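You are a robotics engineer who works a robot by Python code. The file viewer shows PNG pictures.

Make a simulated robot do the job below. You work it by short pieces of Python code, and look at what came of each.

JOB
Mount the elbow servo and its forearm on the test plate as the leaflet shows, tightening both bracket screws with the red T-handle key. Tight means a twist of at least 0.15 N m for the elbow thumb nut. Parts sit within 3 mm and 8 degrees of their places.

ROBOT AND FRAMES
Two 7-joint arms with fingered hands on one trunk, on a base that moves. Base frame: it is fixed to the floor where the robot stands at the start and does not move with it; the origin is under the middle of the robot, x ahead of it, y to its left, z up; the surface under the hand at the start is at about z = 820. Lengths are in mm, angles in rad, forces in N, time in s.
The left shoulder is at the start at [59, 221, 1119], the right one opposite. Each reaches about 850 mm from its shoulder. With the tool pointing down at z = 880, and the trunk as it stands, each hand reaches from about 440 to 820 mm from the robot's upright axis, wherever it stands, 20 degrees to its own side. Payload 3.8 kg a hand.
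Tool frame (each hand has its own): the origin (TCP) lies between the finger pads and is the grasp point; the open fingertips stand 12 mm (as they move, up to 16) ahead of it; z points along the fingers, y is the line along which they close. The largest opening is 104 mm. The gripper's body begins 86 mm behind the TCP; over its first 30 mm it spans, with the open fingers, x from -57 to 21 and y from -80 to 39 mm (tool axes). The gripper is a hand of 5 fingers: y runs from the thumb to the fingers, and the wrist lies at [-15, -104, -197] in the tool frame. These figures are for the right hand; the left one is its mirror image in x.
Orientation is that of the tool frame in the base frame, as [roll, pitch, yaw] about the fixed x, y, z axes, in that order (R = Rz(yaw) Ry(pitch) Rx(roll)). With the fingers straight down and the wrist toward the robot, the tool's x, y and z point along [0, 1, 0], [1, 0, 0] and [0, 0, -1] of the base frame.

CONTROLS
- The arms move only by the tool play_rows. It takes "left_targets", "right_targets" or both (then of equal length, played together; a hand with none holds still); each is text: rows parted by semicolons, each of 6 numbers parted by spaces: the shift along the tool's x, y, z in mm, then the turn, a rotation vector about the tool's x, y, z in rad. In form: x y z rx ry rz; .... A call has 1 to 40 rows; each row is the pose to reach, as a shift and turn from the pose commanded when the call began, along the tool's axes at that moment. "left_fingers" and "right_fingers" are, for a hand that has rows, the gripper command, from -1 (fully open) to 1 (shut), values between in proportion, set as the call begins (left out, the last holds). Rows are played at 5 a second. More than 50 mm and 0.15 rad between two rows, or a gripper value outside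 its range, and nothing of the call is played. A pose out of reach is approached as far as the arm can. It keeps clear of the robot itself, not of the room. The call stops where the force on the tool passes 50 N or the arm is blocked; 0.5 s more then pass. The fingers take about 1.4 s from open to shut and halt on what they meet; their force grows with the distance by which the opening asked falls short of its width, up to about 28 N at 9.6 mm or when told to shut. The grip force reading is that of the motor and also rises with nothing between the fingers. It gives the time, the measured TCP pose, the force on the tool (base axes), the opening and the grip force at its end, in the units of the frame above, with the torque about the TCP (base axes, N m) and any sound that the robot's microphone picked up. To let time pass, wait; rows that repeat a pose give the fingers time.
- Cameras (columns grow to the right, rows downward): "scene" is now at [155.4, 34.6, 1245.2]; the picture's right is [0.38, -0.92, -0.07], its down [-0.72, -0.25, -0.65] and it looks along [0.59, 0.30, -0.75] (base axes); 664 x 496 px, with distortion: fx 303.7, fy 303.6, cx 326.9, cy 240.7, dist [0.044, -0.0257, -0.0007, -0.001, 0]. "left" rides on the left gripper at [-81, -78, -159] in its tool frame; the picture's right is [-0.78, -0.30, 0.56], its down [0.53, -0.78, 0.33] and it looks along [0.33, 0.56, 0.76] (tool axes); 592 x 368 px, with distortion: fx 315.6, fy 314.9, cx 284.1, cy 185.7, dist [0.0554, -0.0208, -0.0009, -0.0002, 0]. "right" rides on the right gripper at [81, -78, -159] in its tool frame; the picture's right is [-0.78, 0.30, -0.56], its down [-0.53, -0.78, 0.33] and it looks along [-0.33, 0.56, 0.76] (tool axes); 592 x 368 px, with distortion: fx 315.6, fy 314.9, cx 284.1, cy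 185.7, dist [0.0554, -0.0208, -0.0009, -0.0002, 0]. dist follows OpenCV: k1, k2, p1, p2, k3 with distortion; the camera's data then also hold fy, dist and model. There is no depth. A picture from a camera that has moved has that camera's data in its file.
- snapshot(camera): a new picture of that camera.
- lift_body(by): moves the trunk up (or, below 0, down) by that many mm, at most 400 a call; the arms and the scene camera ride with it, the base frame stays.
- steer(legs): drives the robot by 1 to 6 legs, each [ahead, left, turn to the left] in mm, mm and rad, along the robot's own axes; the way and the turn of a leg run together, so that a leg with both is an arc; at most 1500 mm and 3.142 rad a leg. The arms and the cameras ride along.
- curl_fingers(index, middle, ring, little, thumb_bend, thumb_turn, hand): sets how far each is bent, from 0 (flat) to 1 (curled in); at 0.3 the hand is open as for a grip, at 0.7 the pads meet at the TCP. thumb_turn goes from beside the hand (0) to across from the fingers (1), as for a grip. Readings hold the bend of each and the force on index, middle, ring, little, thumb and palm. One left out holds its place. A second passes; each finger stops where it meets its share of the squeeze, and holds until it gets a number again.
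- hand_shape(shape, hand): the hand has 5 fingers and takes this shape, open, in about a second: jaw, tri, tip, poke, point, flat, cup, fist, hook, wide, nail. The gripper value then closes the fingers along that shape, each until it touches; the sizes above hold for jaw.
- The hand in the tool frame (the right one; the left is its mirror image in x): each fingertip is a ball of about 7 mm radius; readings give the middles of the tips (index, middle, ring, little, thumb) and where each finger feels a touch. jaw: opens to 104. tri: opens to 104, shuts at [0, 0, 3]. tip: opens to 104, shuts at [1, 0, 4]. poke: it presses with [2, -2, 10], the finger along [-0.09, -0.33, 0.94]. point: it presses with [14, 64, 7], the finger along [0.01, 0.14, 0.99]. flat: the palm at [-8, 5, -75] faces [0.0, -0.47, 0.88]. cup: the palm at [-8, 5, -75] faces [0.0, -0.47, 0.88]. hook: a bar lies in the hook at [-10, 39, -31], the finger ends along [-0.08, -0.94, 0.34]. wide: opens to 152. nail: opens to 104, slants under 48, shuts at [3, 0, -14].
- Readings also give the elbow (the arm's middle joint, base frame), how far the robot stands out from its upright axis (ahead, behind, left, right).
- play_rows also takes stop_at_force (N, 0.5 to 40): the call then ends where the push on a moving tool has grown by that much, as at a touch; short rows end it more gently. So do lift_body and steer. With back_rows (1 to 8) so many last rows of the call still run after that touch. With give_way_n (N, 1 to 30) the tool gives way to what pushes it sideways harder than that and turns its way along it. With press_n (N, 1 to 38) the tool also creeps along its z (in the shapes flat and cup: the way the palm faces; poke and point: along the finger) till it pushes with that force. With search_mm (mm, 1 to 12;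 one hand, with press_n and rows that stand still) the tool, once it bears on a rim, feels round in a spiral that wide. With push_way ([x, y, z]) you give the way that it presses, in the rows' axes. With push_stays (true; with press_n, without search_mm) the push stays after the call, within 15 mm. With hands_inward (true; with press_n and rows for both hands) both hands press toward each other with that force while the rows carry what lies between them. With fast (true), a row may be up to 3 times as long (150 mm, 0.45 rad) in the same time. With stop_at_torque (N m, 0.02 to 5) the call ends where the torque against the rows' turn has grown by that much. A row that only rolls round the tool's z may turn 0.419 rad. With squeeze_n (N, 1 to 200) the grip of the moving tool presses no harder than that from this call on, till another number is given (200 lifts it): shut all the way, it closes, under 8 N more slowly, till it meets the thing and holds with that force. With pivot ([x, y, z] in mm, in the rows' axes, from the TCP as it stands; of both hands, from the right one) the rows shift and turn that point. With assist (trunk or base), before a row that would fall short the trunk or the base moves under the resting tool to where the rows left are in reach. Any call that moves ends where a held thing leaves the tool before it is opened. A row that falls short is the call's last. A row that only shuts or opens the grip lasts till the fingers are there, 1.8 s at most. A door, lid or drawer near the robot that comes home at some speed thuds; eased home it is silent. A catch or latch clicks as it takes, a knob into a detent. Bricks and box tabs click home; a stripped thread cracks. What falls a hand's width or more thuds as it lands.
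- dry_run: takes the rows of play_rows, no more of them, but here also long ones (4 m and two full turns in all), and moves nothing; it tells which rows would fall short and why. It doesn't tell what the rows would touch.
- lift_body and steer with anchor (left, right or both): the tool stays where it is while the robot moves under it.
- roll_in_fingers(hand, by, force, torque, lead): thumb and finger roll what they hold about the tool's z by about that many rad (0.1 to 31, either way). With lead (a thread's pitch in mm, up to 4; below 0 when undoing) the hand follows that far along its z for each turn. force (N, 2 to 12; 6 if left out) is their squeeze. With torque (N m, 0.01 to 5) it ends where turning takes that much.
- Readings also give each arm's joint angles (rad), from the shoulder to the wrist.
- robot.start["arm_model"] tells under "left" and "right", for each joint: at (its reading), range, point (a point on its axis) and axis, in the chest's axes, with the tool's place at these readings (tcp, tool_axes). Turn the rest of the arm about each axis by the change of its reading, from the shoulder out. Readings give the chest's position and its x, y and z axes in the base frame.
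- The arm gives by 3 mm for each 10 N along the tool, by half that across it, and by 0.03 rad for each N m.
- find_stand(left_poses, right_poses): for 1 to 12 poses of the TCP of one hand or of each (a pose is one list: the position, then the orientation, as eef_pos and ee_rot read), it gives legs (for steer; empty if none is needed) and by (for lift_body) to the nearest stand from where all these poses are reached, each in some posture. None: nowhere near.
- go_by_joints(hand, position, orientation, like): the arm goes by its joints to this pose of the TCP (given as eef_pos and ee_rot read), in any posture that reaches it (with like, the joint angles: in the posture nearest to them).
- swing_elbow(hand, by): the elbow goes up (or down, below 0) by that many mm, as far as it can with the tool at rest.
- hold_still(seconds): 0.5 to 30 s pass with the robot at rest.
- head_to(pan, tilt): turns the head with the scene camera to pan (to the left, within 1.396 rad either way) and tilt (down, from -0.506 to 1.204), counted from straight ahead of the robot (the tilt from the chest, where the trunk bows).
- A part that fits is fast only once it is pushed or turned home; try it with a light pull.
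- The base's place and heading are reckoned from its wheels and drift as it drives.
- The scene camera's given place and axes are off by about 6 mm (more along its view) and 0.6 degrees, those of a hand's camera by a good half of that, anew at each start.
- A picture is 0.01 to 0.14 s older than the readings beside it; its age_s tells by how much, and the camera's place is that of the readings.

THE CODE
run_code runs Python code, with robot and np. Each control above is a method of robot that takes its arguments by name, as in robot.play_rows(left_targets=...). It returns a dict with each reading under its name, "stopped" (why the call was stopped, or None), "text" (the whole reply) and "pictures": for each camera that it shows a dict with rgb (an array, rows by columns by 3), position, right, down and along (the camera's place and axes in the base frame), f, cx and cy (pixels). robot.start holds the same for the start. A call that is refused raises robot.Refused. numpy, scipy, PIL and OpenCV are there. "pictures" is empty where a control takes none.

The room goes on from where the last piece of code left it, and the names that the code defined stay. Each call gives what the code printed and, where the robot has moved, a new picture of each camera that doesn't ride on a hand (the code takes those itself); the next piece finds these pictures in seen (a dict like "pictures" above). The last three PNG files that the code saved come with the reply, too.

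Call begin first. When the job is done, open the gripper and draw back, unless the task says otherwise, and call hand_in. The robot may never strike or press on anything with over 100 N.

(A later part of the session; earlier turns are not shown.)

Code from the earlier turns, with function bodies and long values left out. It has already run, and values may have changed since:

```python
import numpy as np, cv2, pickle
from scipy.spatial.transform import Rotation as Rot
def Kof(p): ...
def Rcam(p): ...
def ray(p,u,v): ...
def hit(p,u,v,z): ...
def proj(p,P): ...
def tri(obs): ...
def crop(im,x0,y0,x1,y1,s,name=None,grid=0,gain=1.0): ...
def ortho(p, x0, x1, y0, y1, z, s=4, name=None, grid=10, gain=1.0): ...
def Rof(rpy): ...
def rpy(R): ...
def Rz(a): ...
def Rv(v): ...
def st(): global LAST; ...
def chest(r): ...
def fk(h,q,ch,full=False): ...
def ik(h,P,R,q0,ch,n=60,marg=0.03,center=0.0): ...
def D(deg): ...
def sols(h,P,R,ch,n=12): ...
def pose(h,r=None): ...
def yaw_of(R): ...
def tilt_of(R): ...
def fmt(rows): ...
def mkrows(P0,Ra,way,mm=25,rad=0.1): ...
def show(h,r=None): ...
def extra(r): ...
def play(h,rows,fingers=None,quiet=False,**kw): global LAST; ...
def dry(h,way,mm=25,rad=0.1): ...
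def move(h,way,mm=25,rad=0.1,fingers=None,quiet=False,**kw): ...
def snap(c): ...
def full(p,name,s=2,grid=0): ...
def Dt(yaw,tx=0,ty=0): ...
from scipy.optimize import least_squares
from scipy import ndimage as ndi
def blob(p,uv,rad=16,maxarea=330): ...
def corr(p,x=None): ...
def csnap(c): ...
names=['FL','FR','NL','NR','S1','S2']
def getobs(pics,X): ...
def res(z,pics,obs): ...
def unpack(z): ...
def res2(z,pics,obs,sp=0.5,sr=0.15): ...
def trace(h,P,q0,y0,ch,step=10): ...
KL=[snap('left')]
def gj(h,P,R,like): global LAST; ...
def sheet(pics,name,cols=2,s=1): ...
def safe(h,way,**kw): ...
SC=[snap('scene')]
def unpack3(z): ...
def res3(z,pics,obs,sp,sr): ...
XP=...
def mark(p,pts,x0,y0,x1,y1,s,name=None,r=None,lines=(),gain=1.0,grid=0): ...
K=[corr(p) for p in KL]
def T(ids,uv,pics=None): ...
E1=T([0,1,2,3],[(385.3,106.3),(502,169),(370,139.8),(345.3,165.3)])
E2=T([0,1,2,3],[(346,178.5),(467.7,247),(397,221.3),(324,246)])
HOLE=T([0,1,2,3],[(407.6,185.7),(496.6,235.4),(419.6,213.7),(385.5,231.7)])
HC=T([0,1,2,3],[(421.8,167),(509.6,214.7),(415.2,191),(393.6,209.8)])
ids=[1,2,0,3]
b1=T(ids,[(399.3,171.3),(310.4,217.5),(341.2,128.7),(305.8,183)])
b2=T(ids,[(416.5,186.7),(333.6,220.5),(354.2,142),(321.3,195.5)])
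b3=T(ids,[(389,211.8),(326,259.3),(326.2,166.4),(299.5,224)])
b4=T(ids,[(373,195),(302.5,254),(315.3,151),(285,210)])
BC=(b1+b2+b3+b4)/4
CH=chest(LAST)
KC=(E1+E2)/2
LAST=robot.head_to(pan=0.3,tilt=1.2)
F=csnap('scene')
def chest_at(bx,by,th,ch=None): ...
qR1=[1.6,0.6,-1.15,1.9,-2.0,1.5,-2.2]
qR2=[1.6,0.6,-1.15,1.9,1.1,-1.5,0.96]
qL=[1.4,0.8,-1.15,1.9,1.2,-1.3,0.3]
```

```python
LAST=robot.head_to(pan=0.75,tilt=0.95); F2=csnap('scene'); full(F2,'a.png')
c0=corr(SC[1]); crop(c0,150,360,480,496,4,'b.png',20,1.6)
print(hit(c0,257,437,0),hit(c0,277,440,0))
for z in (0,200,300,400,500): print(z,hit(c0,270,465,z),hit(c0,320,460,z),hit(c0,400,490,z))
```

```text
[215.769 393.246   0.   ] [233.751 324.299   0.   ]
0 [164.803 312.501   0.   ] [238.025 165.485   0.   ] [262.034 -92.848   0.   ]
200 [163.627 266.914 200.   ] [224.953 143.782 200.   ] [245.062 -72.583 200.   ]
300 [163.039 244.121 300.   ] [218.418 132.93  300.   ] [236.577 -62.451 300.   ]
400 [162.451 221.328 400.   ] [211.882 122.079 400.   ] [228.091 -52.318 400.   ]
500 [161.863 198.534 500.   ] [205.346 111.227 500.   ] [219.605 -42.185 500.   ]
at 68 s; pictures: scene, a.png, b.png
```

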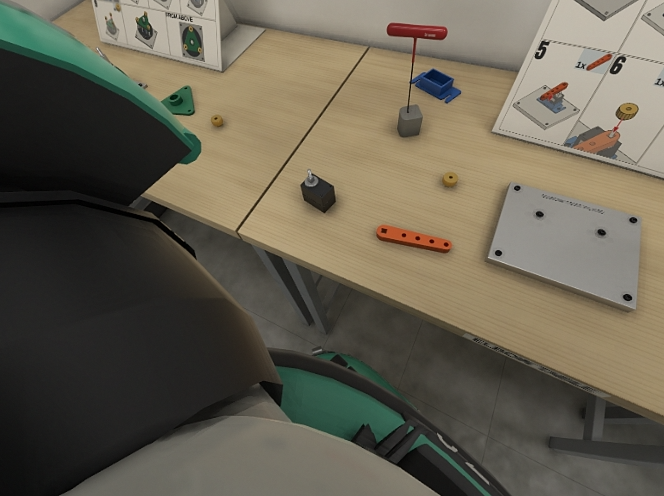

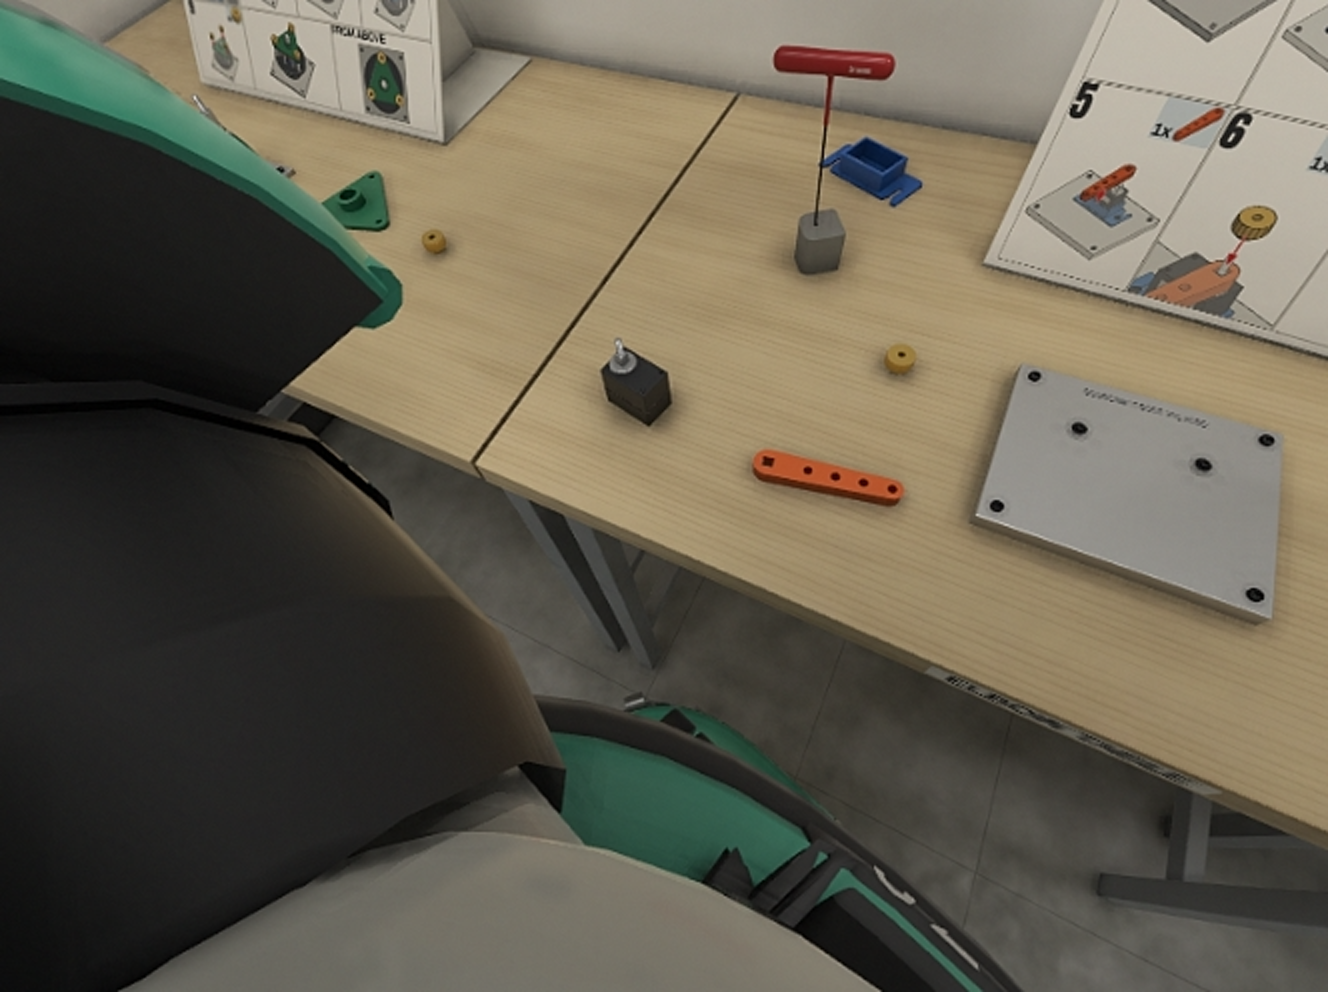

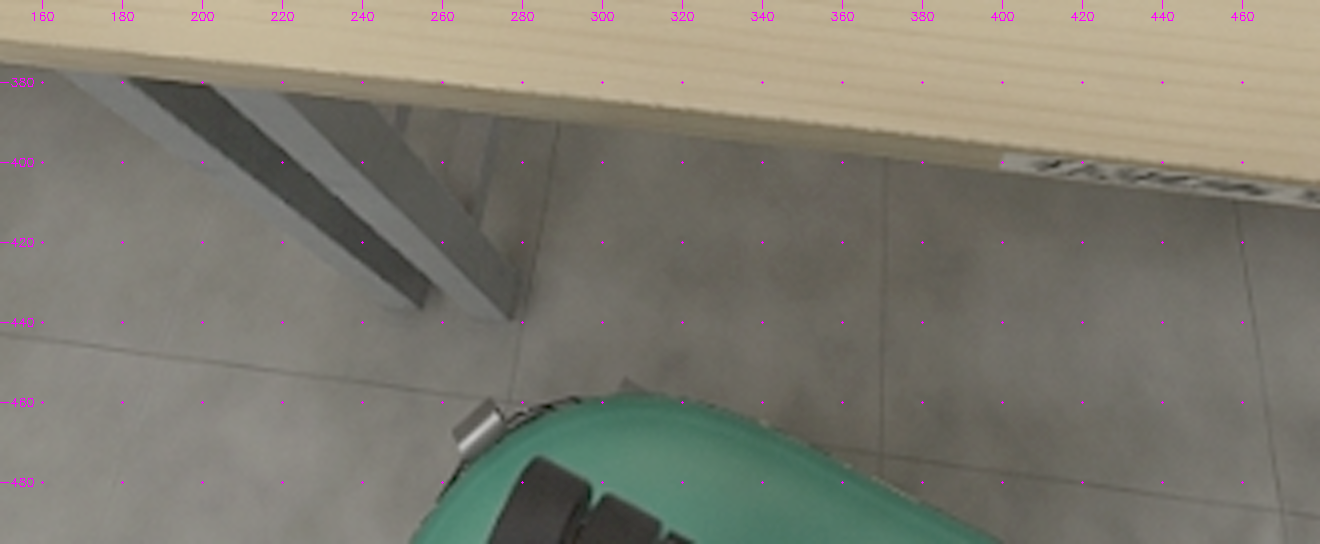

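```python
for b in [(0,0,15.7),(-10,40,15.7)]:
  for dz in (0,100):
    ch=chest_at(*b); ch=(ch[0]+[0,0,dz],ch[1])
    for n,P in (('S1',[484,23,1000]),('S2',[504,-50,1000])):
        for nm,q in (('cur',qR1),('flip',qR2)):
            q0,e,el=ik('right',np.array(P,float),D(40),q,ch)
            tr=trace('right',P,q0,40,ch); print(b,dz,n,nm,round(e,1),min(tr),max(tr))
            if b[1]==40 and dz==0 and n=='S1' and nm=='flip':
                for y,(q,el) in tr.items(): print('    ',y,q.round(2),el.round())
```

```text
(0, 0, 15.7) 0 S1 cur 0.0 -250 60
(0, 0, 15.7) 0 S1 flip 0.0 -110 230
(0, 0, 15.7) 0 S2 cur 0.0 -250 50
(0, 0, 15.7) 0 S2 flip 0.0 -110 230
(0, 0, 15.7) 100 S1 cur 0.0 -250 60
(0, 0, 15.7) 100 S1 flip 0.0 -100 240
(0, 0, 15.7) 100 S2 cur 0.0 -250 50
(0, 0, 15.7) 100 S2 flip 0.0 -100 240
(-10, 40, 15.7) 0 S1 cur 0.1 -250 60
(-10, 40, 15.7) 0 S1 flip 0.1 -110 230
     -110 [ 2.47  0.19 -2.42  1.48  2.34 -1.78  2.97] [ 333. -130. 1312.]
     -100 [ 2.38  0.3  -2.23  1.55  2.11 -1.86  2.94] [ 350. -156. 1290.]
     -90 [ 2.38  0.34 -2.18  1.63  2.   -1.85  2.84] [ 351. -166. 1289.]
     -80 [ 2.37  0.39 -2.14  1.71  1.89 -1.85  2.73] [ 352. -178. 1286.]
     -70 [ 2.35  0.44 -2.08  1.79  1.77 -1.84  2.62] [ 354. -193. 1280.]
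     -60 [ 2.32  0.5  -2.03  1.87  1.66 -1.83  2.51] [ 356. -209. 1271.]
     -50 [ 2.29  0.57 -1.97  1.95  1.54 -1.82  2.38] [ 358. -227. 1260.]
     -40 [ 2.23  0.65 -1.9   2.02  1.42 -1.8   2.23] [ 359. -245. 1244.]
     -30 [ 2.16  0.73 -1.82  2.09  1.32 -1.78  2.07] [ 360. -265. 1225.]
     -20 [ 2.07  0.8  -1.72  2.14  1.22 -1.76  1.89] [ 358. -284. 1203.]
     -10 [ 1.96  0.88 -1.6   2.19  1.14 -1.71  1.7 ] [ 354. -302. 1179.]
     0 [ 1.84  0.95 -1.47  2.22  1.09 -1.65  1.5 ] [ 348. -317. 1156.]
     10 [ 1.73  1.   -1.35  2.24  1.08 -1.58  1.29] [ 340. -331. 1138.]
     20 [ 1.63  1.05 -1.25  2.25  1.1  -1.49  1.09] [ 331. -342. 1124.]
     30 [ 1.55  1.09 -1.16  2.23  1.16 -1.4   0.87] [ 323. -351. 1114.]
     40 [ 1.48  1.11 -1.09  2.21  1.25 -1.32  0.65] [ 317. -358. 1108.]
     50 [ 1.49  1.13 -1.1   2.17  1.37 -1.24  0.43] [ 312. -362. 1109.]
     60 [ 1.48  1.14 -1.09  2.11  1.49 -1.21  0.19] [ 312. -363. 1109.]
     70 [ 1.47  1.12 -1.08  2.05  1.62 -1.2  -0.05] [ 314. -360. 1107.]
     80 [ 1.46  1.09 -1.06  1.98  1.73 -1.24 -0.27] [ 319. -354. 1103.]
     90 [ 1.45  1.05 -1.05  1.9   1.82 -1.3  -0.48] [ 327. -345. 1100.]
     100 [ 1.45  1.   -1.04  1.83  1.9  -1.38 -0.67] [ 336. -333. 1097.]
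     110 [ 1.47  0.94 -1.05  1.74  1.96 -1.47 -0.85] [ 345. -320. 1096.]
     120 [ 1.5   0.89 -1.09  1.67  2.02 -1.56 -1.01] [ 354. -306. 1099.]
     130 [ 1.55  0.84 -1.14  1.59  2.07 -1.64 -1.17] [ 362. -292. 1106.]
     140 [ 1.61  0.79 -1.22  1.52  2.12 -1.72 -1.33] [ 370. -278. 1115.]
     150 [ 1.68  0.74 -1.31  1.45  2.17 -1.79 -1.5 ] [ 376. -264. 1127.]
     160 [ 1.74  0.69 -1.4   1.39  2.2  -1.86 -1.66] [ 382. -249. 1140.]
     170 [ 1.81  0.64 -1.5   1.35  2.23 -1.92 -1.83] [ 385. -235. 1154.]
     180 [ 1.88  0.59 -1.61  1.31  2.26 -1.97 -2.  ] [ 387. -221. 1169.]
     190 [ 1.99  0.53 -1.78  1.29  2.31 -1.98 -2.2 ] [ 385. -207. 1194.]
     200 [ 2.09  0.47 -1.94  1.29  2.35 -1.98 -2.4 ] [ 381. -191. 1218.]
     210 [ 2.16  0.41 -2.05  1.3   2.35 -1.98 -2.59] [ 377. -178. 1235.]
     220 [ 2.21  0.37 -2.1   1.33  2.32 -1.98 -2.76] [ 372. -168. 1247.]
     230 [ 2.23  0.35 -2.12  1.37  2.26 -1.98 -2.91] [ 369. -163. 1255.]
(-10, 40, 15.7) 0 S2 cur 0.1 -250 50
(-10, 40, 15.7) 0 S2 flip 0.1 -110 220
(-10, 40, 15.7) 100 S1 cur 0.3 -250 60
(-10, 40, 15.7) 100 S1 flip 0.3 -100 240
(-10, 40, 15.7) 100 S2 cur 0.2 -250 50
(-10, 40, 15.7) 100 S2 flip 0.2 -110 230
at 68 s; pictures: none, as the robot has not moved
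```

```python
LAST=robot.head_to(pan=0.0,tilt=0.7)
safe('right',[([470,-200,1060],D(30))]); st(); CH=chest(LAST)
q0=np.array(LAST['right_joint angles']); print(q0)
P=np.array([480,-190,1070.]); q1,e,el=ik('right',P,D(30),np.r_[q0[:4],q0[4]+np.pi,-q0[5],q0[6]+np.pi],CH); print(q1,e)
for t in np.linspace(0,1,9):
    p,Tt,pts,_=fk('right',q0+(q1-q0)*t,CH,True); print('  ',p,round(tilt_of(Tt)),pts[5])
try: gj('right',P,D(30),q1)
except robot.Refused as ex: print('refused',ex)
```

```text
[right] t=71.1 P=[ 470.7 -198.8 1060. ] yaw=30.0 tilt=0.3 F=[0.3, -0.1, 0.8] T=[0.0, -0.03, -0.04] w=103.8 ff=[0.0, 0.0, 0.0, 0.0, 0.0, 0.1] el=[179.0, -487.5, 1135.3] stop=None
   > right joints allow a turn about the tool's z of: [5.934, -0.175]
[ 1.621  1.227 -1.061  2.112 -1.623  1.337 -2.772]
[ 1.646  1.164 -1.06   2.064  1.512 -1.368  0.381] 0.002114687003908406
   [ 470.425 -200.039 1059.27 ] 0 [ 387.064 -264.413 1256.566]
   [ 439.447  -92.151 1123.281] 41 [ 388.354 -263.321 1257.856]
   [ 427.929  -43.383 1233.296] 84 [ 389.628 -262.21  1259.152]
   [ 459.749  -61.766 1334.958] 126 [ 390.885 -261.079 1260.455]
   [ 526.233 -121.445 1375.135] 149 [ 392.126 -259.933 1261.768]
   [ 590.502 -181.345 1334.857] 122 [ 393.353 -258.772 1263.092]
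   [ 611.887 -211.546 1238.695] 81 [ 394.568 -257.598 1264.429]
   [ 571.335 -208.3   1135.883] 39 [ 395.773 -256.415 1265.776]
   [ 479.999 -190.    1070.   ] 0 [ 396.972 -255.221 1267.132]
[right] t=78.6 P=[ 480.9 -191.  1070.1] yaw=30.3 tilt=0.2 F=[0.3, -0.2, -0.1] T=[0.02, 0.0, -0.02] w=103.8 ff=[0.1, 0.0, 0.0, 0.0, 0.0, 0.1] el=[195.8, -478.1, 1134.6] stop=None
[1.59, 1.155, -1.009, 2.065, 1.499, -1.381, 0.374]
at 79 s; pictures: scene
```

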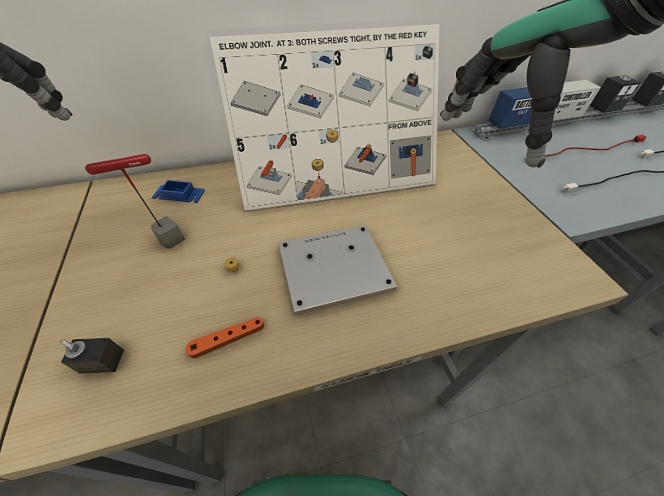

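```python
LAST=robot.steer(legs=[[0,0,0.274]]); show('right'); show('left'); extra(LAST); print(LAST['robot x, y, heading'],LAST['chest position'])
LAST=robot.head_to(pan=0.05,tilt=0.72); st()
sc=csnap('scene'); pr=csnap('right'); pl=csnap('left')
for p in (sc,pr,pl):
    print(p['cam'],[(names[j],hit(p,*b,XP[j][2])-XP[j]) for i,j,b in getobs([p['raw']],XP)])
sheet([pl,pr],'a.png')
```

```text
[right] t=80.0 P=[ 513.2  -54.6 1069. ] yaw=45.4 tilt=0.2 F=[0.0, 0.0, 0.3] T=[-0.01, -0.03, -0.02] w=103.8 ff=[0.0, 0.0, 0.0, 0.0, 0.1, 0.0] el=[315.4, -408.0, 1132.9] stop=None
[left] t=80.0 P=[ 342.7  438.  1081.3] yaw=-14.5 tilt=0.1 F=[0.2, -0.5, 1.3] T=[0.02, 0.0, 0.0] w=103.7 ff=[0.0, 0.1, 0.1, 0.1, 0.1, 0.0] el=[-55.2, 515.0, 1146.1] stop=None
[0.9, -0.9, 0.271] [13.9, 3.3, 1141.3]
scene [('FL', array([ 0.015, -0.495,  0.   ])), ('FR', array([-0.179, -0.651,  0.   ])), ('NL', array([ 0.048, -0.531,  0.   ])), ('NR', array([-0.196, -0.573,  0.   ])), ('S1', array([ 0.241, -0.664,  0.   ])), ('S2', array([ 0.105, -0.862,  0.   ]))]
right [('FL', array([-0.384, -0.55 ,  0.   ])), ('FR', array([-0.494, -0.519,  0.   ])), ('NL', array([-0.199, -0.498,  0.   ])), ('S1', array([-0.32 , -0.618,  0.   ])), ('S2', array([-0.374, -0.478,  0.   ]))]
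left []
at 82 s; pictures: scene, a.png
```

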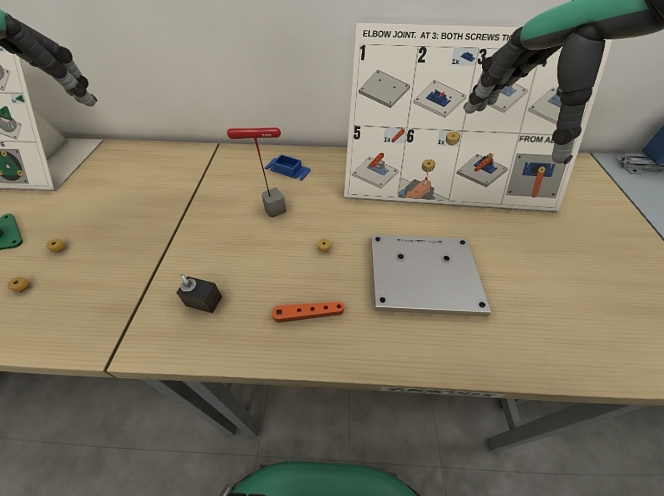

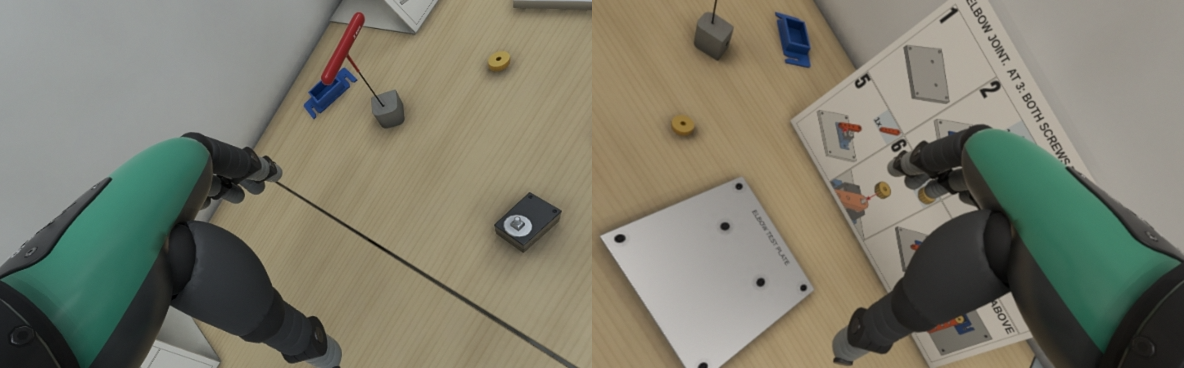

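```python
src5=r'''
CMD={}
def sync(h): CMD[h]=pose(h)
def blend(h,g=0.35):
    P,R=CMD[h];Pm,Rm=pose(h)
    if np.linalg.norm(Pm-P)>4 or Rot.from_matrix(Rm@R.T).magnitude()>0.03: CMD[h]=(Pm,Rm); return
    CMD[h]=(P+g*(Pm-P),Rv(g*Rot.from_matrix(Rm@R.T).as_rotvec())@R)
def move(h,way,mm=25,rad=0.1,fingers=None,quiet=False,g=0.35,hold=0,**kw):
    P0,Ra=CMD[h]; rows=mkrows(P0,Ra,way,mm,rad); rows+= [rows[-1]]*hold
    r=play(h,rows,fingers,quiet,**kw)
    if r['stopped'] or 'press_n' in kw or 'give_way_n' in kw or 'out of reach' in r['text']: sync(h)
    else:
        CMD[h]=(P0+Ra@rows[-1][:3],Ra@Rv(rows[-1][3:]))
        if g: blend(h,g)
    return r
def dry(h,way,mm=25,rad=0.1):
    P0,Ra=CMD[h]; return robot.dry_run(**{h+'_targets':fmt(mkrows(P0,Ra,way,mm,rad))})
def rel(h,d,**kw): return move(h,[(CMD[h][0]+np.array(d,float),None)],**kw)
def grip(h,val,n=1,**kw):
    return play(h,[np.zeros(6)]*n,val,**kw)
def fw(w): return float(np.clip(1-2*w/104,-1,1))
'''
open('h5.py','w').write(src5); exec(src5); sync('left'); sync('right')
dW=np.array([-0.2,-0.55,0]); XP=XP+dW; KC=KC+dW; HOLE=HOLE+dW; BC=BC+dW; HC=HC+dW; E1=E1+dW;E2=E2+dW
kz=(HOLE-KC)/np.linalg.norm(HOLE-KC); kx=(E2-E1); kx=kx-kz*(kx@kz); kx/=np.linalg.norm(kx); RK=np.array([kx,np.cross(kz,kx),kz]).T; print(RK,yaw_of(RK),tilt_of(RK))
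safe('left',[([380,500,1040],D(-35))])
safe('right',[(KC-kz*75,RK)],fingers=fw(60),mm=30); st(); print(LAST['right_fingertips'],LAST['right_joint angles'])
pr=csnap('right'); pl=csnap('left')
L=[[E1,E2],[KC,HOLE]]
sheet([mark(pr,[E1,E2,HOLE],0,0,592,368,2,lines=L),mark(pl,[E1,E2,HOLE],0,0,592,368,2,lines=L)],'a.png',1)
```

```text
[[-0.295  0.955  0.013]
 [ 0.954  0.295 -0.047]
 [-0.049 -0.002 -0.999]] 17.184274835416314 2.7962368256519032
[left] t=82.9 P=[ 380.2  499.  1039.8] yaw=-35.1 tilt=0.2 F=[0.8, 0.3, -0.4] T=[0.02, -0.03, -0.01] w=103.7 ff=[0.0, 0.0, 0.0, 0.1, 0.0, 0.0] el=[2.6, 521.5, 1110.0] stop=None
   > left joints allow a turn about the tool's z of: [1.047, -1.92]
[right] t=85.8 P=[ 527.4  295.2 1064.1] yaw=17.3 tilt=2.8 F=[-0.1, -0.4, -0.4] T=[0.0, 0.0, -0.02] w=60.2 ff=[0.0, 0.1, 0.0, 0.0, 0.1, 0.0] el=[362.1, -57.3, 1192.5] stop=None
   > right joints allow a turn about the tool's z of: [0.524, -1.396]
[[6.0, 36.8, 3.7], [-11.3, 37.2, 3.4], [-27.0, 38.4, 0.1], [-41.4, 39.4, -12.3], [0.3, -37.5, 2.6]] [1.92, -0.138, -1.421, 1.012, 1.075, -1.525, 1.08]
at 86 s; pictures: scene, a.png
```

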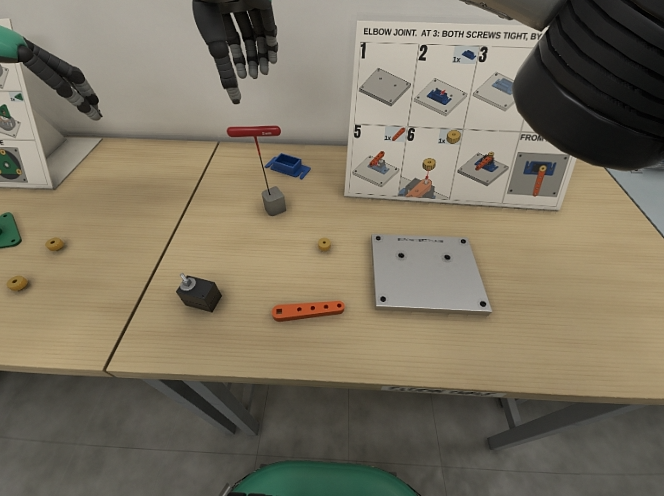

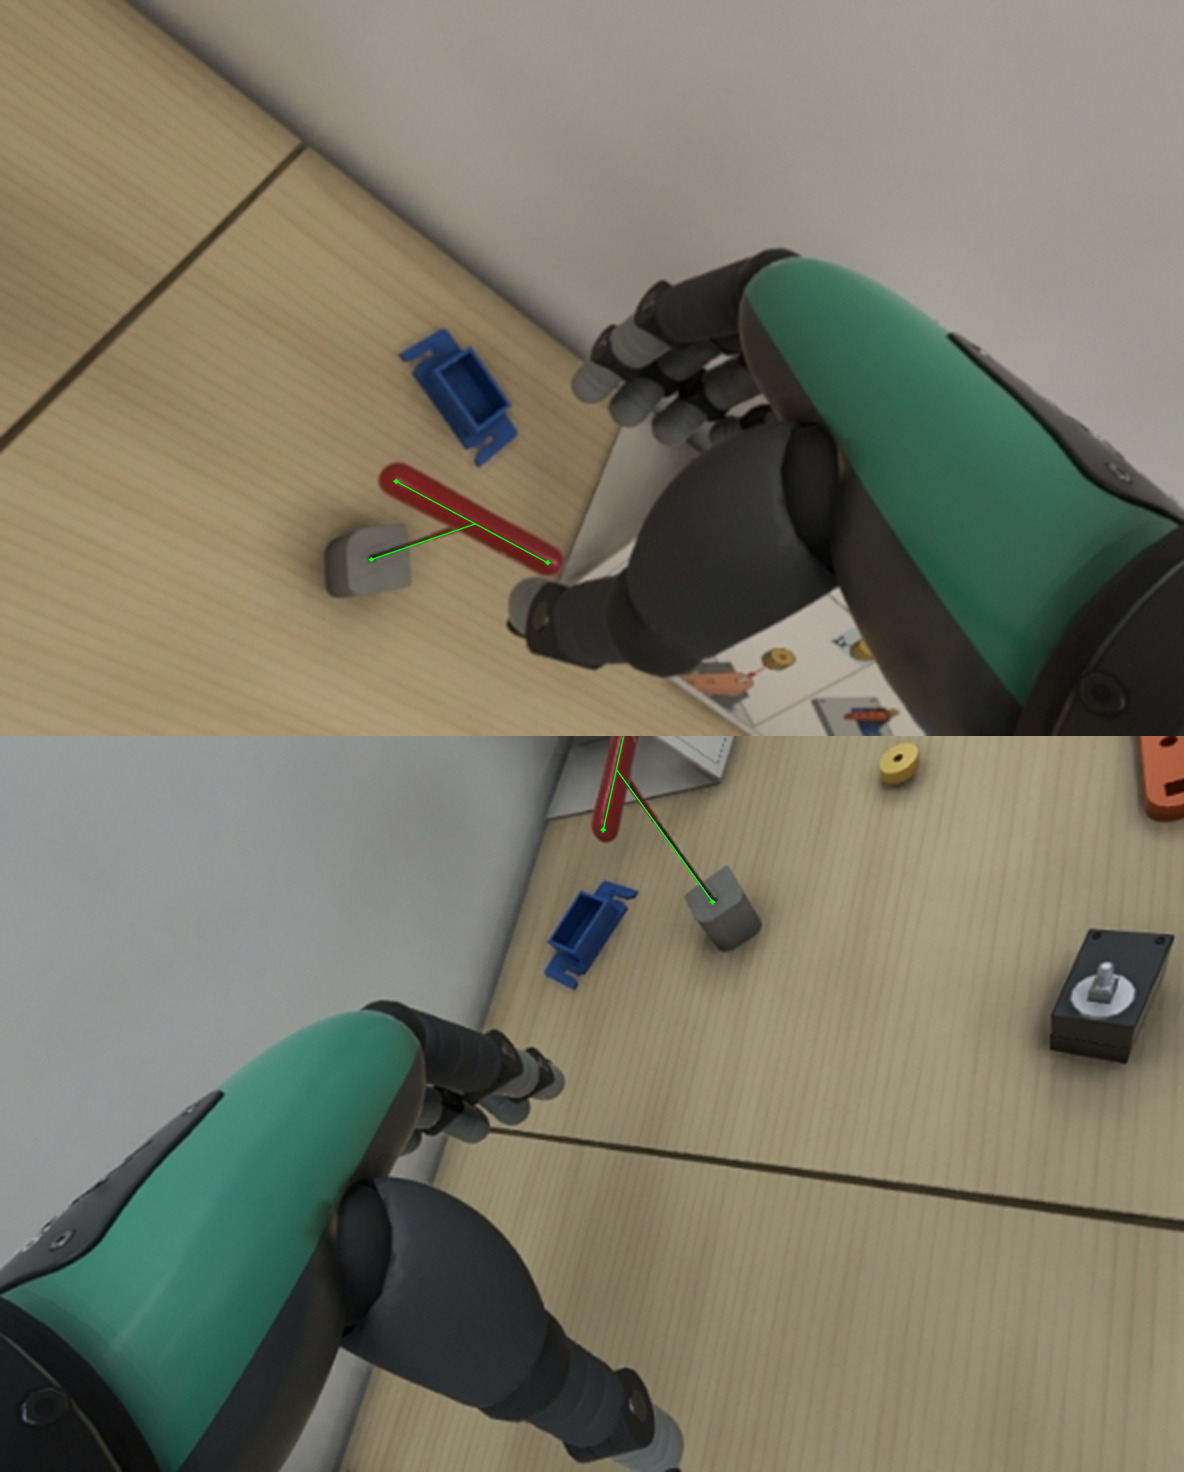

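```python
move('right',[(KC-kz*30,RK)],mm=15,fingers=fw(40)); 
move('right',[(KC-kz*2,RK)],mm=8,stop_at_force=4); st(); show('right'); print(LAST['right_fingertips'])
pr=csnap('right'); sc=csnap('scene')
P,R=pose('right'); print(R.T@(KC-P))
sheet([mark(pr,[E1,E2,HOLE],150,150,400,320,4,lines=L),mark(sc,[E1,E2,HOLE],200,70,320,220,5,lines=L)],'a.png',1)
```

```text
[right] t=87.5 P=[ 527.7  291.7 1018.9] yaw=16.8 tilt=2.8 F=[0.3, 0.0, 0.2] T=[0.01, -0.02, -0.03] w=38.4 ff=[0.1, 0.0, 0.0, 0.0, 0.0, 0.0] el=[368.4, -63.9, 1180.6] stop=None
   > right joints allow a turn about the tool's z of: [0.524, -1.571]
[right] t=89.0 P=[528.9 291.6 992.1] yaw=16.8 tilt=2.8 F=[0.2, -0.7, -0.4] T=[0.02, 0.0, 0.0] w=40.1 ff=[0.0, 0.1, 0.0, 0.1, 0.0, 0.0] el=[374.3, -65.3, 1167.2] stop=None
   > right joints allow a turn about the tool's z of: [0.524, -1.571]
[right] t=89.5 P=[528.8 291.6 992.2] yaw=16.8 tilt=2.8 F=[0.4, -0.1, 1.0] T=[-0.02, 0.0, -0.03] w=40.1 ff=[0.0, 0.1, 0.0, 0.0, 0.0, 0.0] el=[374.3, -65.3, 1167.2] stop=None
[[6.3, 27.5, 3.9], [-11.1, 26.4, 3.7], [-26.8, 28.8, -0.5], [-43.3, 29.6, -11.6], [-0.6, -27.4, 3.0]]
[-0.216 -0.486  2.977]
at 90 s; pictures: scene, a.png
```

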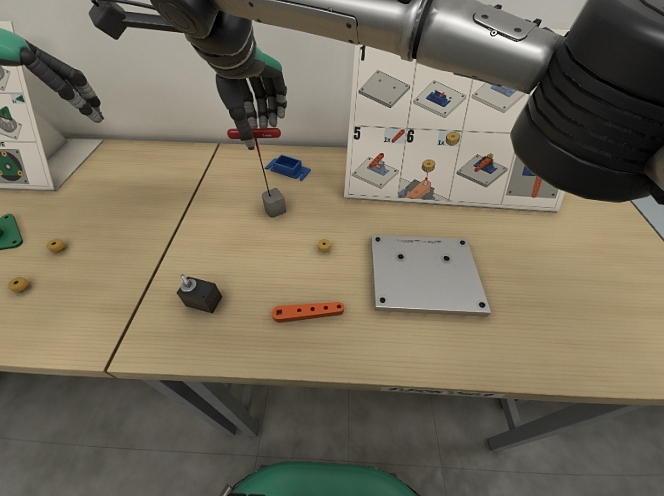

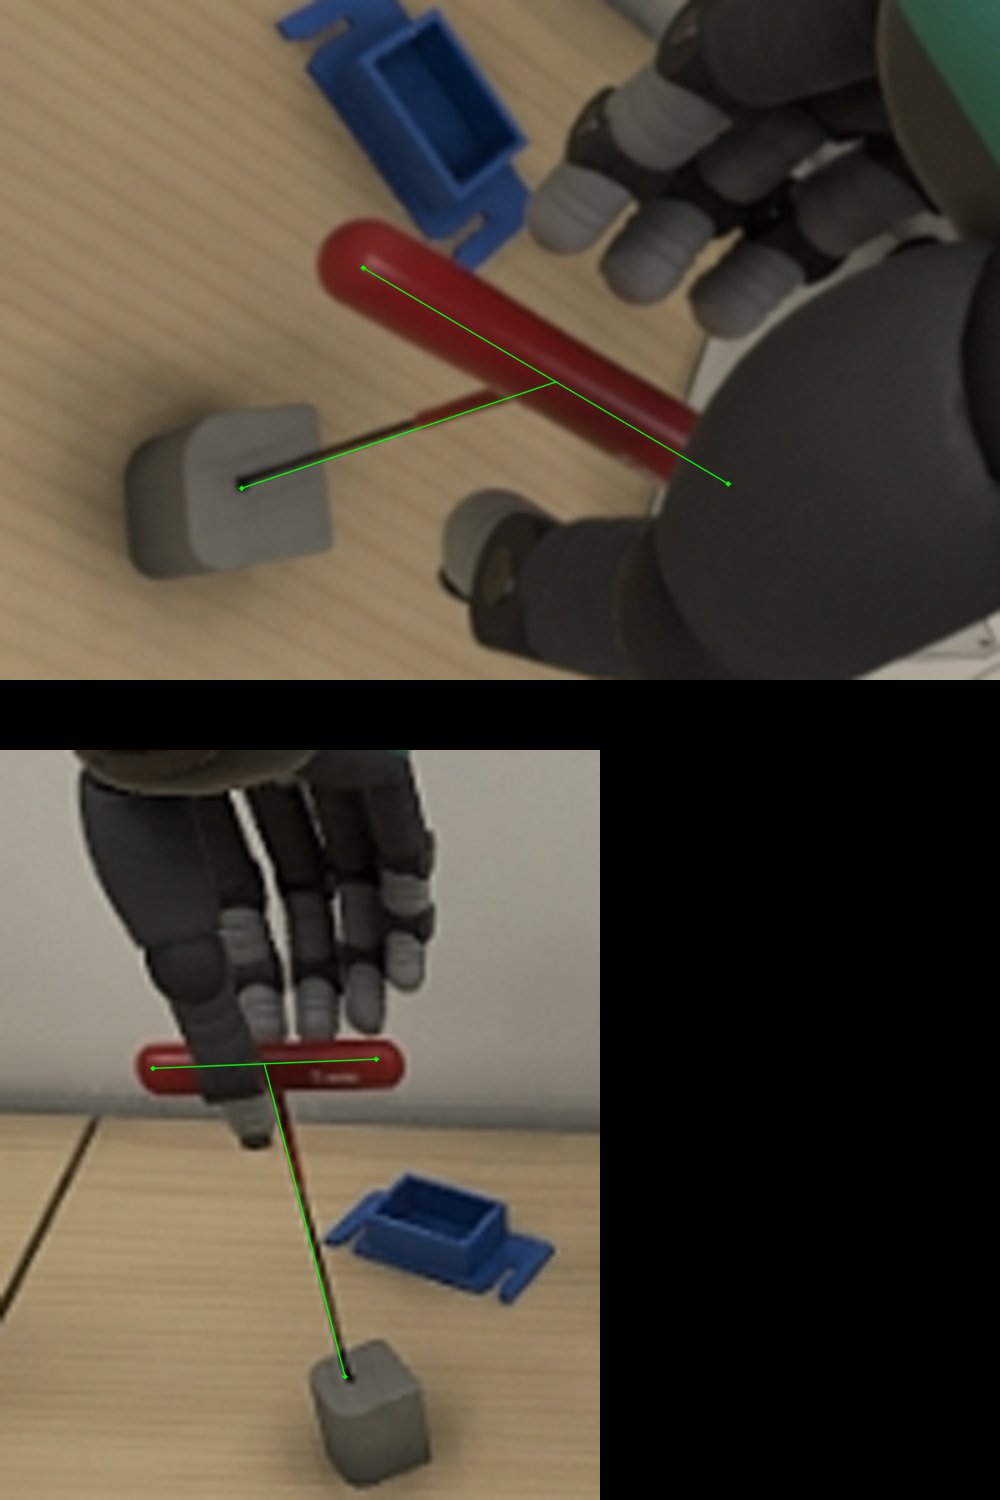

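```python
src6=r'''
def rays(p,uv):
    n=cv2.undistortPoints(np.array(uv,float).reshape(-1,1,2),Kof(p),np.array(p['dist'],float))[:,0]
    d=np.c_[n,np.ones(len(n))]@Rcam(p).T; return np.array(p['position'],float),d/np.linalg.norm(d,axis=1)[:,None]
def samp(im,uv):
    uv=np.asarray(uv,float); 
    if im.ndim==2: return ndi.map_coordinates(im,[uv[...,1],uv[...,0]],order=1,mode='nearest')
    return np.stack([ndi.map_coordinates(im[...,k].astype(float),[uv[...,1],uv[...,0]],order=1,mode='nearest') for k in range(3)],-1)
def segdist(o,d,A,B):
    u=B-A;L=np.linalg.norm(u);u=u/L;w=A-o
    wp=w-d*(d@w)[:,None];up=u-d*(d@u)[:,None]
    t=np.clip(-(wp*up).sum(1)/(up*up).sum(1),0,L)
    return np.linalg.norm(wp+up*t[:,None],axis=1)
def red_edges(p,A,B,r):
    im=p['rgb'].astype(float);red=(im[...,0]-im[...,1])/(im[...,0]+im[...,1]+1)
    m=ndi.binary_fill_holes(red>0.27)
    cs,_=cv2.findContours(m.astype(np.uint8),cv2.RETR_EXTERNAL,cv2.CHAIN_APPROX_NONE)
    pts=np.vstack([c[:,0] for c in cs]).astype(float);o,d=rays(p,pts)
    pts=pts[np.abs(segdist(o,d,A,B)-r)<3.5]
    ms=ndi.gaussian_filter(m.astype(float),1.5);gy,gx=np.gradient(ms);G=im[...,1];out=[]
    for q in pts:
        n=-np.array([samp(gx,q[None])[0],samp(gy,q[None])[0]]);n/=np.linalg.norm(n)+1e-9
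        t=np.linspace(-3,4,29);v=samp(G,q+t[:,None]*n)
        if v[-1]<85 or v[-1]-v[0]<45: continue
        mid=(v[-1]+v[2])/2;k=np.where(v>mid)[0][0]
        if k==0: continue
        out.append(q+n*(t[k-1]+(mid-v[k-1])/(v[k]-v[k-1])*0.25))
    return np.array(out)
'''
open('h6.py','w').write(src6); exec(src6)
def shiftpic(p,d): q=dict(p); q['position']=p['position']+d; return q
pl=csnap('left')
pics=[shiftpic(k,dW) for k in K[:4]]+[pr,pl,sc]
ed=[red_edges(p,E1,E2,6.5) for p in pics]; print([len(e) for e in ed])
def rf(z,use): return np.concatenate([segdist(*rays(pics[i],ed[i]),z[:3],z[3:6])-z[6] for i in use])
for use in ([0,1,2,3],[0,1,2,3,4,5],[0,1,2,3,4,5,6]):
    s=least_squares(rf,np.r_[E1,E2,6.5],args=(use,),loss='soft_l1',f_scale=0.3); z=s.x
    print(z,(z[:3]+z[3:6])/2,np.linalg.norm(z[:3]-z[3:6]),np.abs(s.fun).mean(),'in tool',R.T@((z[:3]+z[3:6])/2-P),R.T@(z[3:6]-z[:3]))
print(CMD['right'][0],P,pr['position'],R.T@(pr['raw']['position']-P))
```

```text
[141, 193, 189, 171, 174, 79, 62]
[539.379 257.475 991.035 517.872 325.15  986.861   6.343] [528.625 291.312 988.948] 71.13210486680964 0.40207911821392395 in tool [-0.065 -0.232  3.261] [71.122 -0.954  0.697]
[539.386 257.567 991.084 517.957 325.161 987.1     6.396] [528.671 291.364 989.092] 71.02135951353564 0.5049314092889382 in tool [-0.036 -0.174  3.114] [71.014 -0.906  0.511]
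[539.875 257.192 990.163 518.    325.048 987.072   6.451] [528.938 291.12  988.617] 71.36185060299356 0.5557187112135343 in tool [-0.323  0.013  3.603] [71.35  -1.26  -0.397]
[528.574 291.342 991.539] [528.8 291.6 992.2] [ 425.319  357.078 1143.629] [  79.934  -77.263 -158.276]
at 90 s; pictures: none, as the robot has not moved
```

```python
move('right',[(CMD['right'][0]+kz*1.0,Rz(np.radians(0.3))@CMD['right'][1])],g=0)
grip('right',fw(20),n=2); grip('right',1,n=3); st(); show('right'); print(LAST['right_fingertips']); extra(LAST)
KEY_PICK=(CMD['right'][0].copy(),CMD['right'][1].copy())
pr=csnap('right'); sc=csnap('scene')
sheet([mark(pr,[E1,E2,HOLE],150,150,400,320,4,lines=L),mark(sc,[E1,E2,HOLE],200,70,320,220,5,lines=L)],'a.png',1)
```

```text
[right] t=89.9 P=[529.  291.9 991.9] yaw=17.3 tilt=2.8 F=[-0.6, -0.7, 0.3] T=[0.01, -0.02, -0.01] w=40.1 ff=[0.1, 0.1, 0.0, 0.1, 0.0, 0.0] el=[372.7, -69.2, 1166.3] stop=None
   > right joints allow a turn about the tool's z of: [0.524, -1.571]
[right] t=91.3 P=[529.2 291.8 991.8] yaw=17.3 tilt=2.8 F=[-0.9, -0.4, -1.3] T=[0.01, 0.04, 0.02] w=19.5 ff=[0.1, 0.1, 0.0, 0.1, 0.1, 0.0] el=[372.7, -69.2, 1166.3] stop=None
   > left_mean force: [-0.14, -0.27, 0.07]
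   > right_mean force: [-0.19, 0.09, 0.1]
   > right joints allow a turn about the tool's z of: [0.524, -1.571]
[right] t=93.8 P=[529.6 291.3 990.7] yaw=17.3 tilt=2.8 F=[0.8, -0.3, -0.8] T=[0.03, -0.07, 0.01] w=6.3 ff=[17.9, 7.0, 1.6, 0.1, 26.5, 0.0] el=[372.7, -69.2, 1166.3] stop=None
   > left_mean force: [0.08, 0.12, -0.06]
   > right_mean force: [0.05, -0.26, 0.03]
   > right_touch: [[5.4, 9.0, 3.0], [-9.4, 3.2, 2.3], [-25.9, -0.2, -0.4], -, [1.8, -4.2, 1.2]]
   > right joints allow a turn about the tool's z of: [0.524, -1.571]
[right] t=94.3 P=[529.6 291.2 990.8] yaw=17.3 tilt=2.8 F=[0.1, -0.9, -0.1] T=[-0.06, -0.05, -0.01] w=6.1 ff=[17.5, 7.0, 2.5, 0.0, 26.5, 0.1] el=[372.7, -69.2, 1166.3] stop=None
[[4.3, 12.8, 4.2], [-11.7, 10.2, 3.3], [-26.4, 4.6, 0.1], [-43.1, 8.4, -11.7], [3.5, -8.2, 1.8]]
   > left_mean force: [-0.24, -0.14, -0.01]
   > right_mean force: [0.76, -0.11, 0.17]
   > right_touch: [[4.7, 8.8, 2.8], [-9.0, 4.1, 2.6], [-26.0, -0.9, 0.7], -, [1.9, -3.6, 1.3]]
at 94 s; pictures: scene, a.png
```

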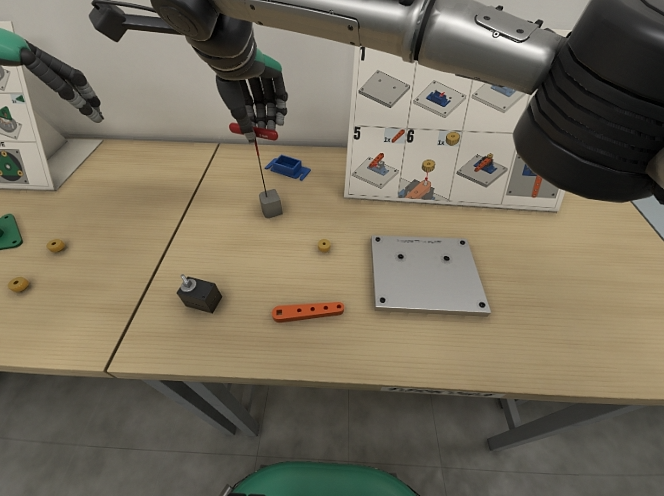

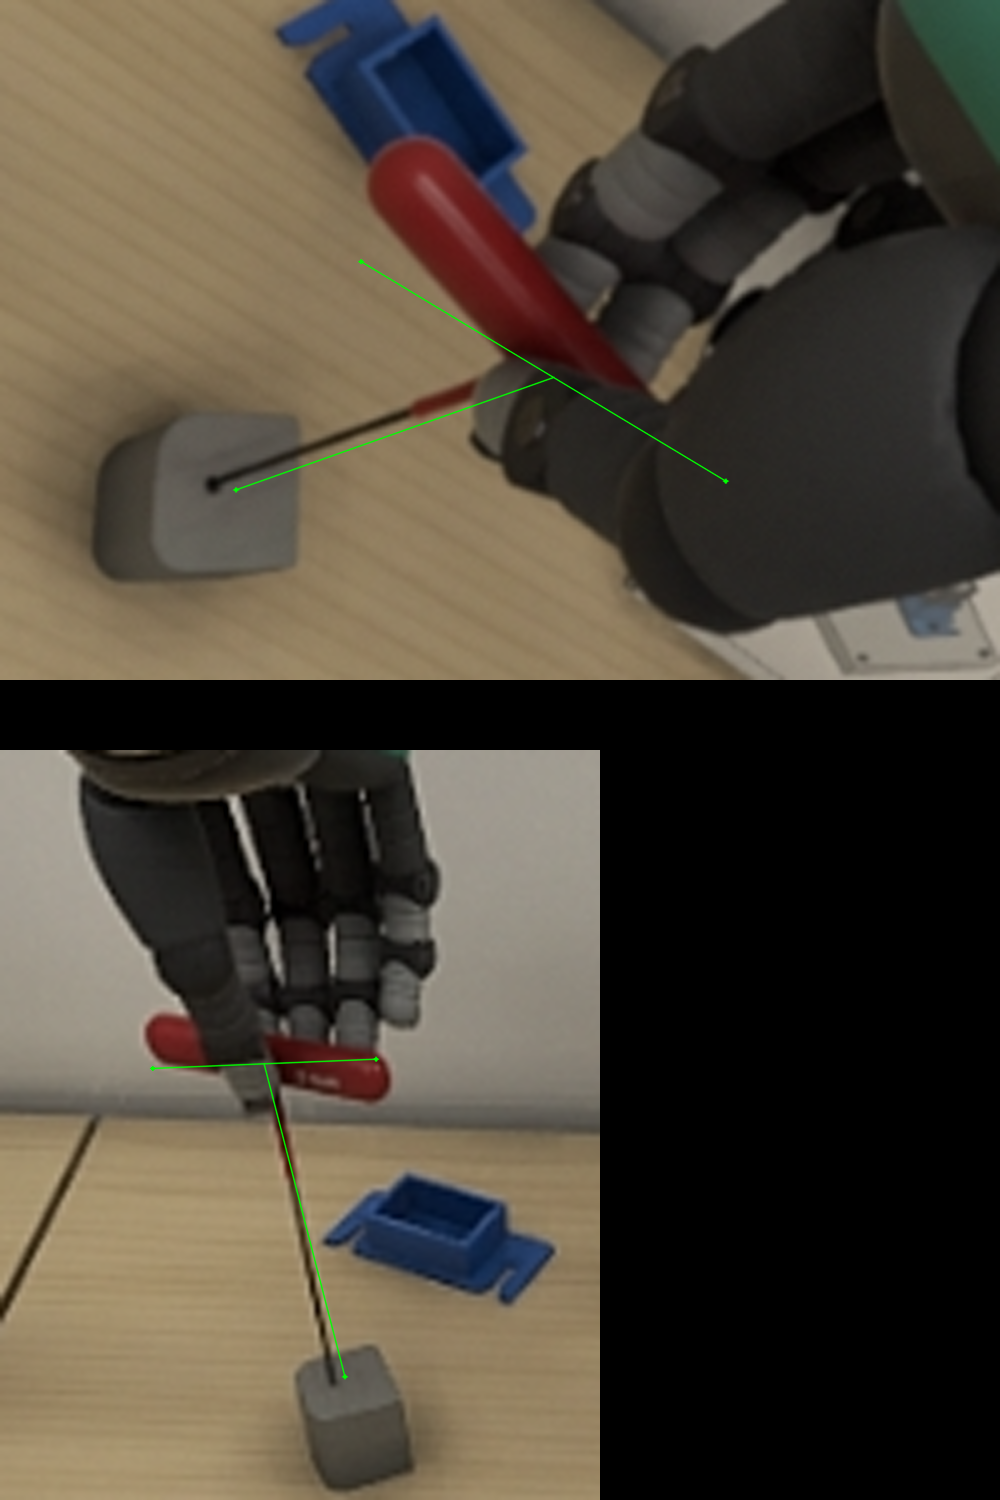

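```python
src7=r'''
def shaft_pts(p,A,B,w=6,n=30,minc=15):
    g=p['rgb'].astype(float)[...,1];uv=proj(p,np.linspace(A,B,n));t=uv[-1]-uv[0];t/=np.linalg.norm(t);nn=np.array([-t[1],t[0]]);out=[]
    s=np.linspace(-w-4,w+4,int(8*(w+4))+1)
    for q in uv:
        if not(8<q[0]<g.shape[1]-8 and 8<q[1]<g.shape[0]-8): continue
        v=np.mean([samp(g,q+k*t+s[:,None]*nn) for k in(-1,0,1)],0)
        k=16+np.argmin(v[16:-16]); l=v[max(k-16,0)];r=v[min(k+16,len(v)-1)]
        if min(l,r)-v[k]<minc: continue
        ks=np.arange(max(k-16,0),min(k+17,len(v)));bg=np.linspace(l,r,len(ks));a=np.clip(1-v[ks]/bg-0.3*(1-v[k]/((l+r)/2)),0,None)
        out.append(q+nn*(a@s[ks]/a.sum()))
    return np.array(out).reshape(-1,2)
def fit_shaft(pics,A,B,w=6,verbose=True):
    A=np.array(A,float);B=np.array(B,float)
    for ww in (w,2):
        pts=[shaft_pts(p,A,B,ww) for p in pics];rs=[rays(p,q) for p,q in zip(pics,pts) if len(q)]
        def f(z):
            a=np.r_[z[:2],A[2]];b=np.r_[z[2:],B[2]];u=b-a;o=[]
            for c,d in rs:
                n=np.cross(u,d);n/=np.linalg.norm(n,axis=1)[:,None];o.append(n@(a-c))
            return np.concatenate(o)
        s=least_squares(f,np.r_[A[:2],B[:2]],loss='cauchy',f_scale=0.3);A=np.r_[s.x[:2],A[2]];B=np.r_[s.x[2:],B[2]]
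    if verbose: print('shaft',[len(q) for q in pts],A,B,'res',np.abs(s.fun).mean().round(2))
    return A,B
'''
open('h7.py','w').write(src7); exec(src7)
safe('left',[([430,500,960],D(-55))],quiet=True); st()
pl=csnap('left');pr=csnap('right');sc=csnap('scene')
a,b=fit_shaft([pl,pr],KC+kz*48+[0,2,0],KC+kz*118+[-3,4,0],8)
fit_shaft([pl,pr,sc],a,b,4)
P,R=pose('right'); u=(b-a)/np.linalg.norm(b-a); print(u,R.T@u,R.T@(a-P),R.T@(b-P))
sheet([mark(pl,[a,b],250,0,592,250,3),mark(pr,[a,b],150,150,400,320,4)],'a.png',1)
```

```text
shaft [30, 30] [527.579 291.776 941.297] [525.697 291.153 871.38 ] res 0.03
shaft [30, 30, 30] [529.372 290.118 941.297] [527.774 289.146 871.38 ] res 0.3
[-0.027 -0.009 -1.   ] [ 0.048 -0.031  0.998] [ 3.52  -1.695 49.486] [  6.91   -3.858 119.315]
at 96 s; pictures: scene, a.png
```

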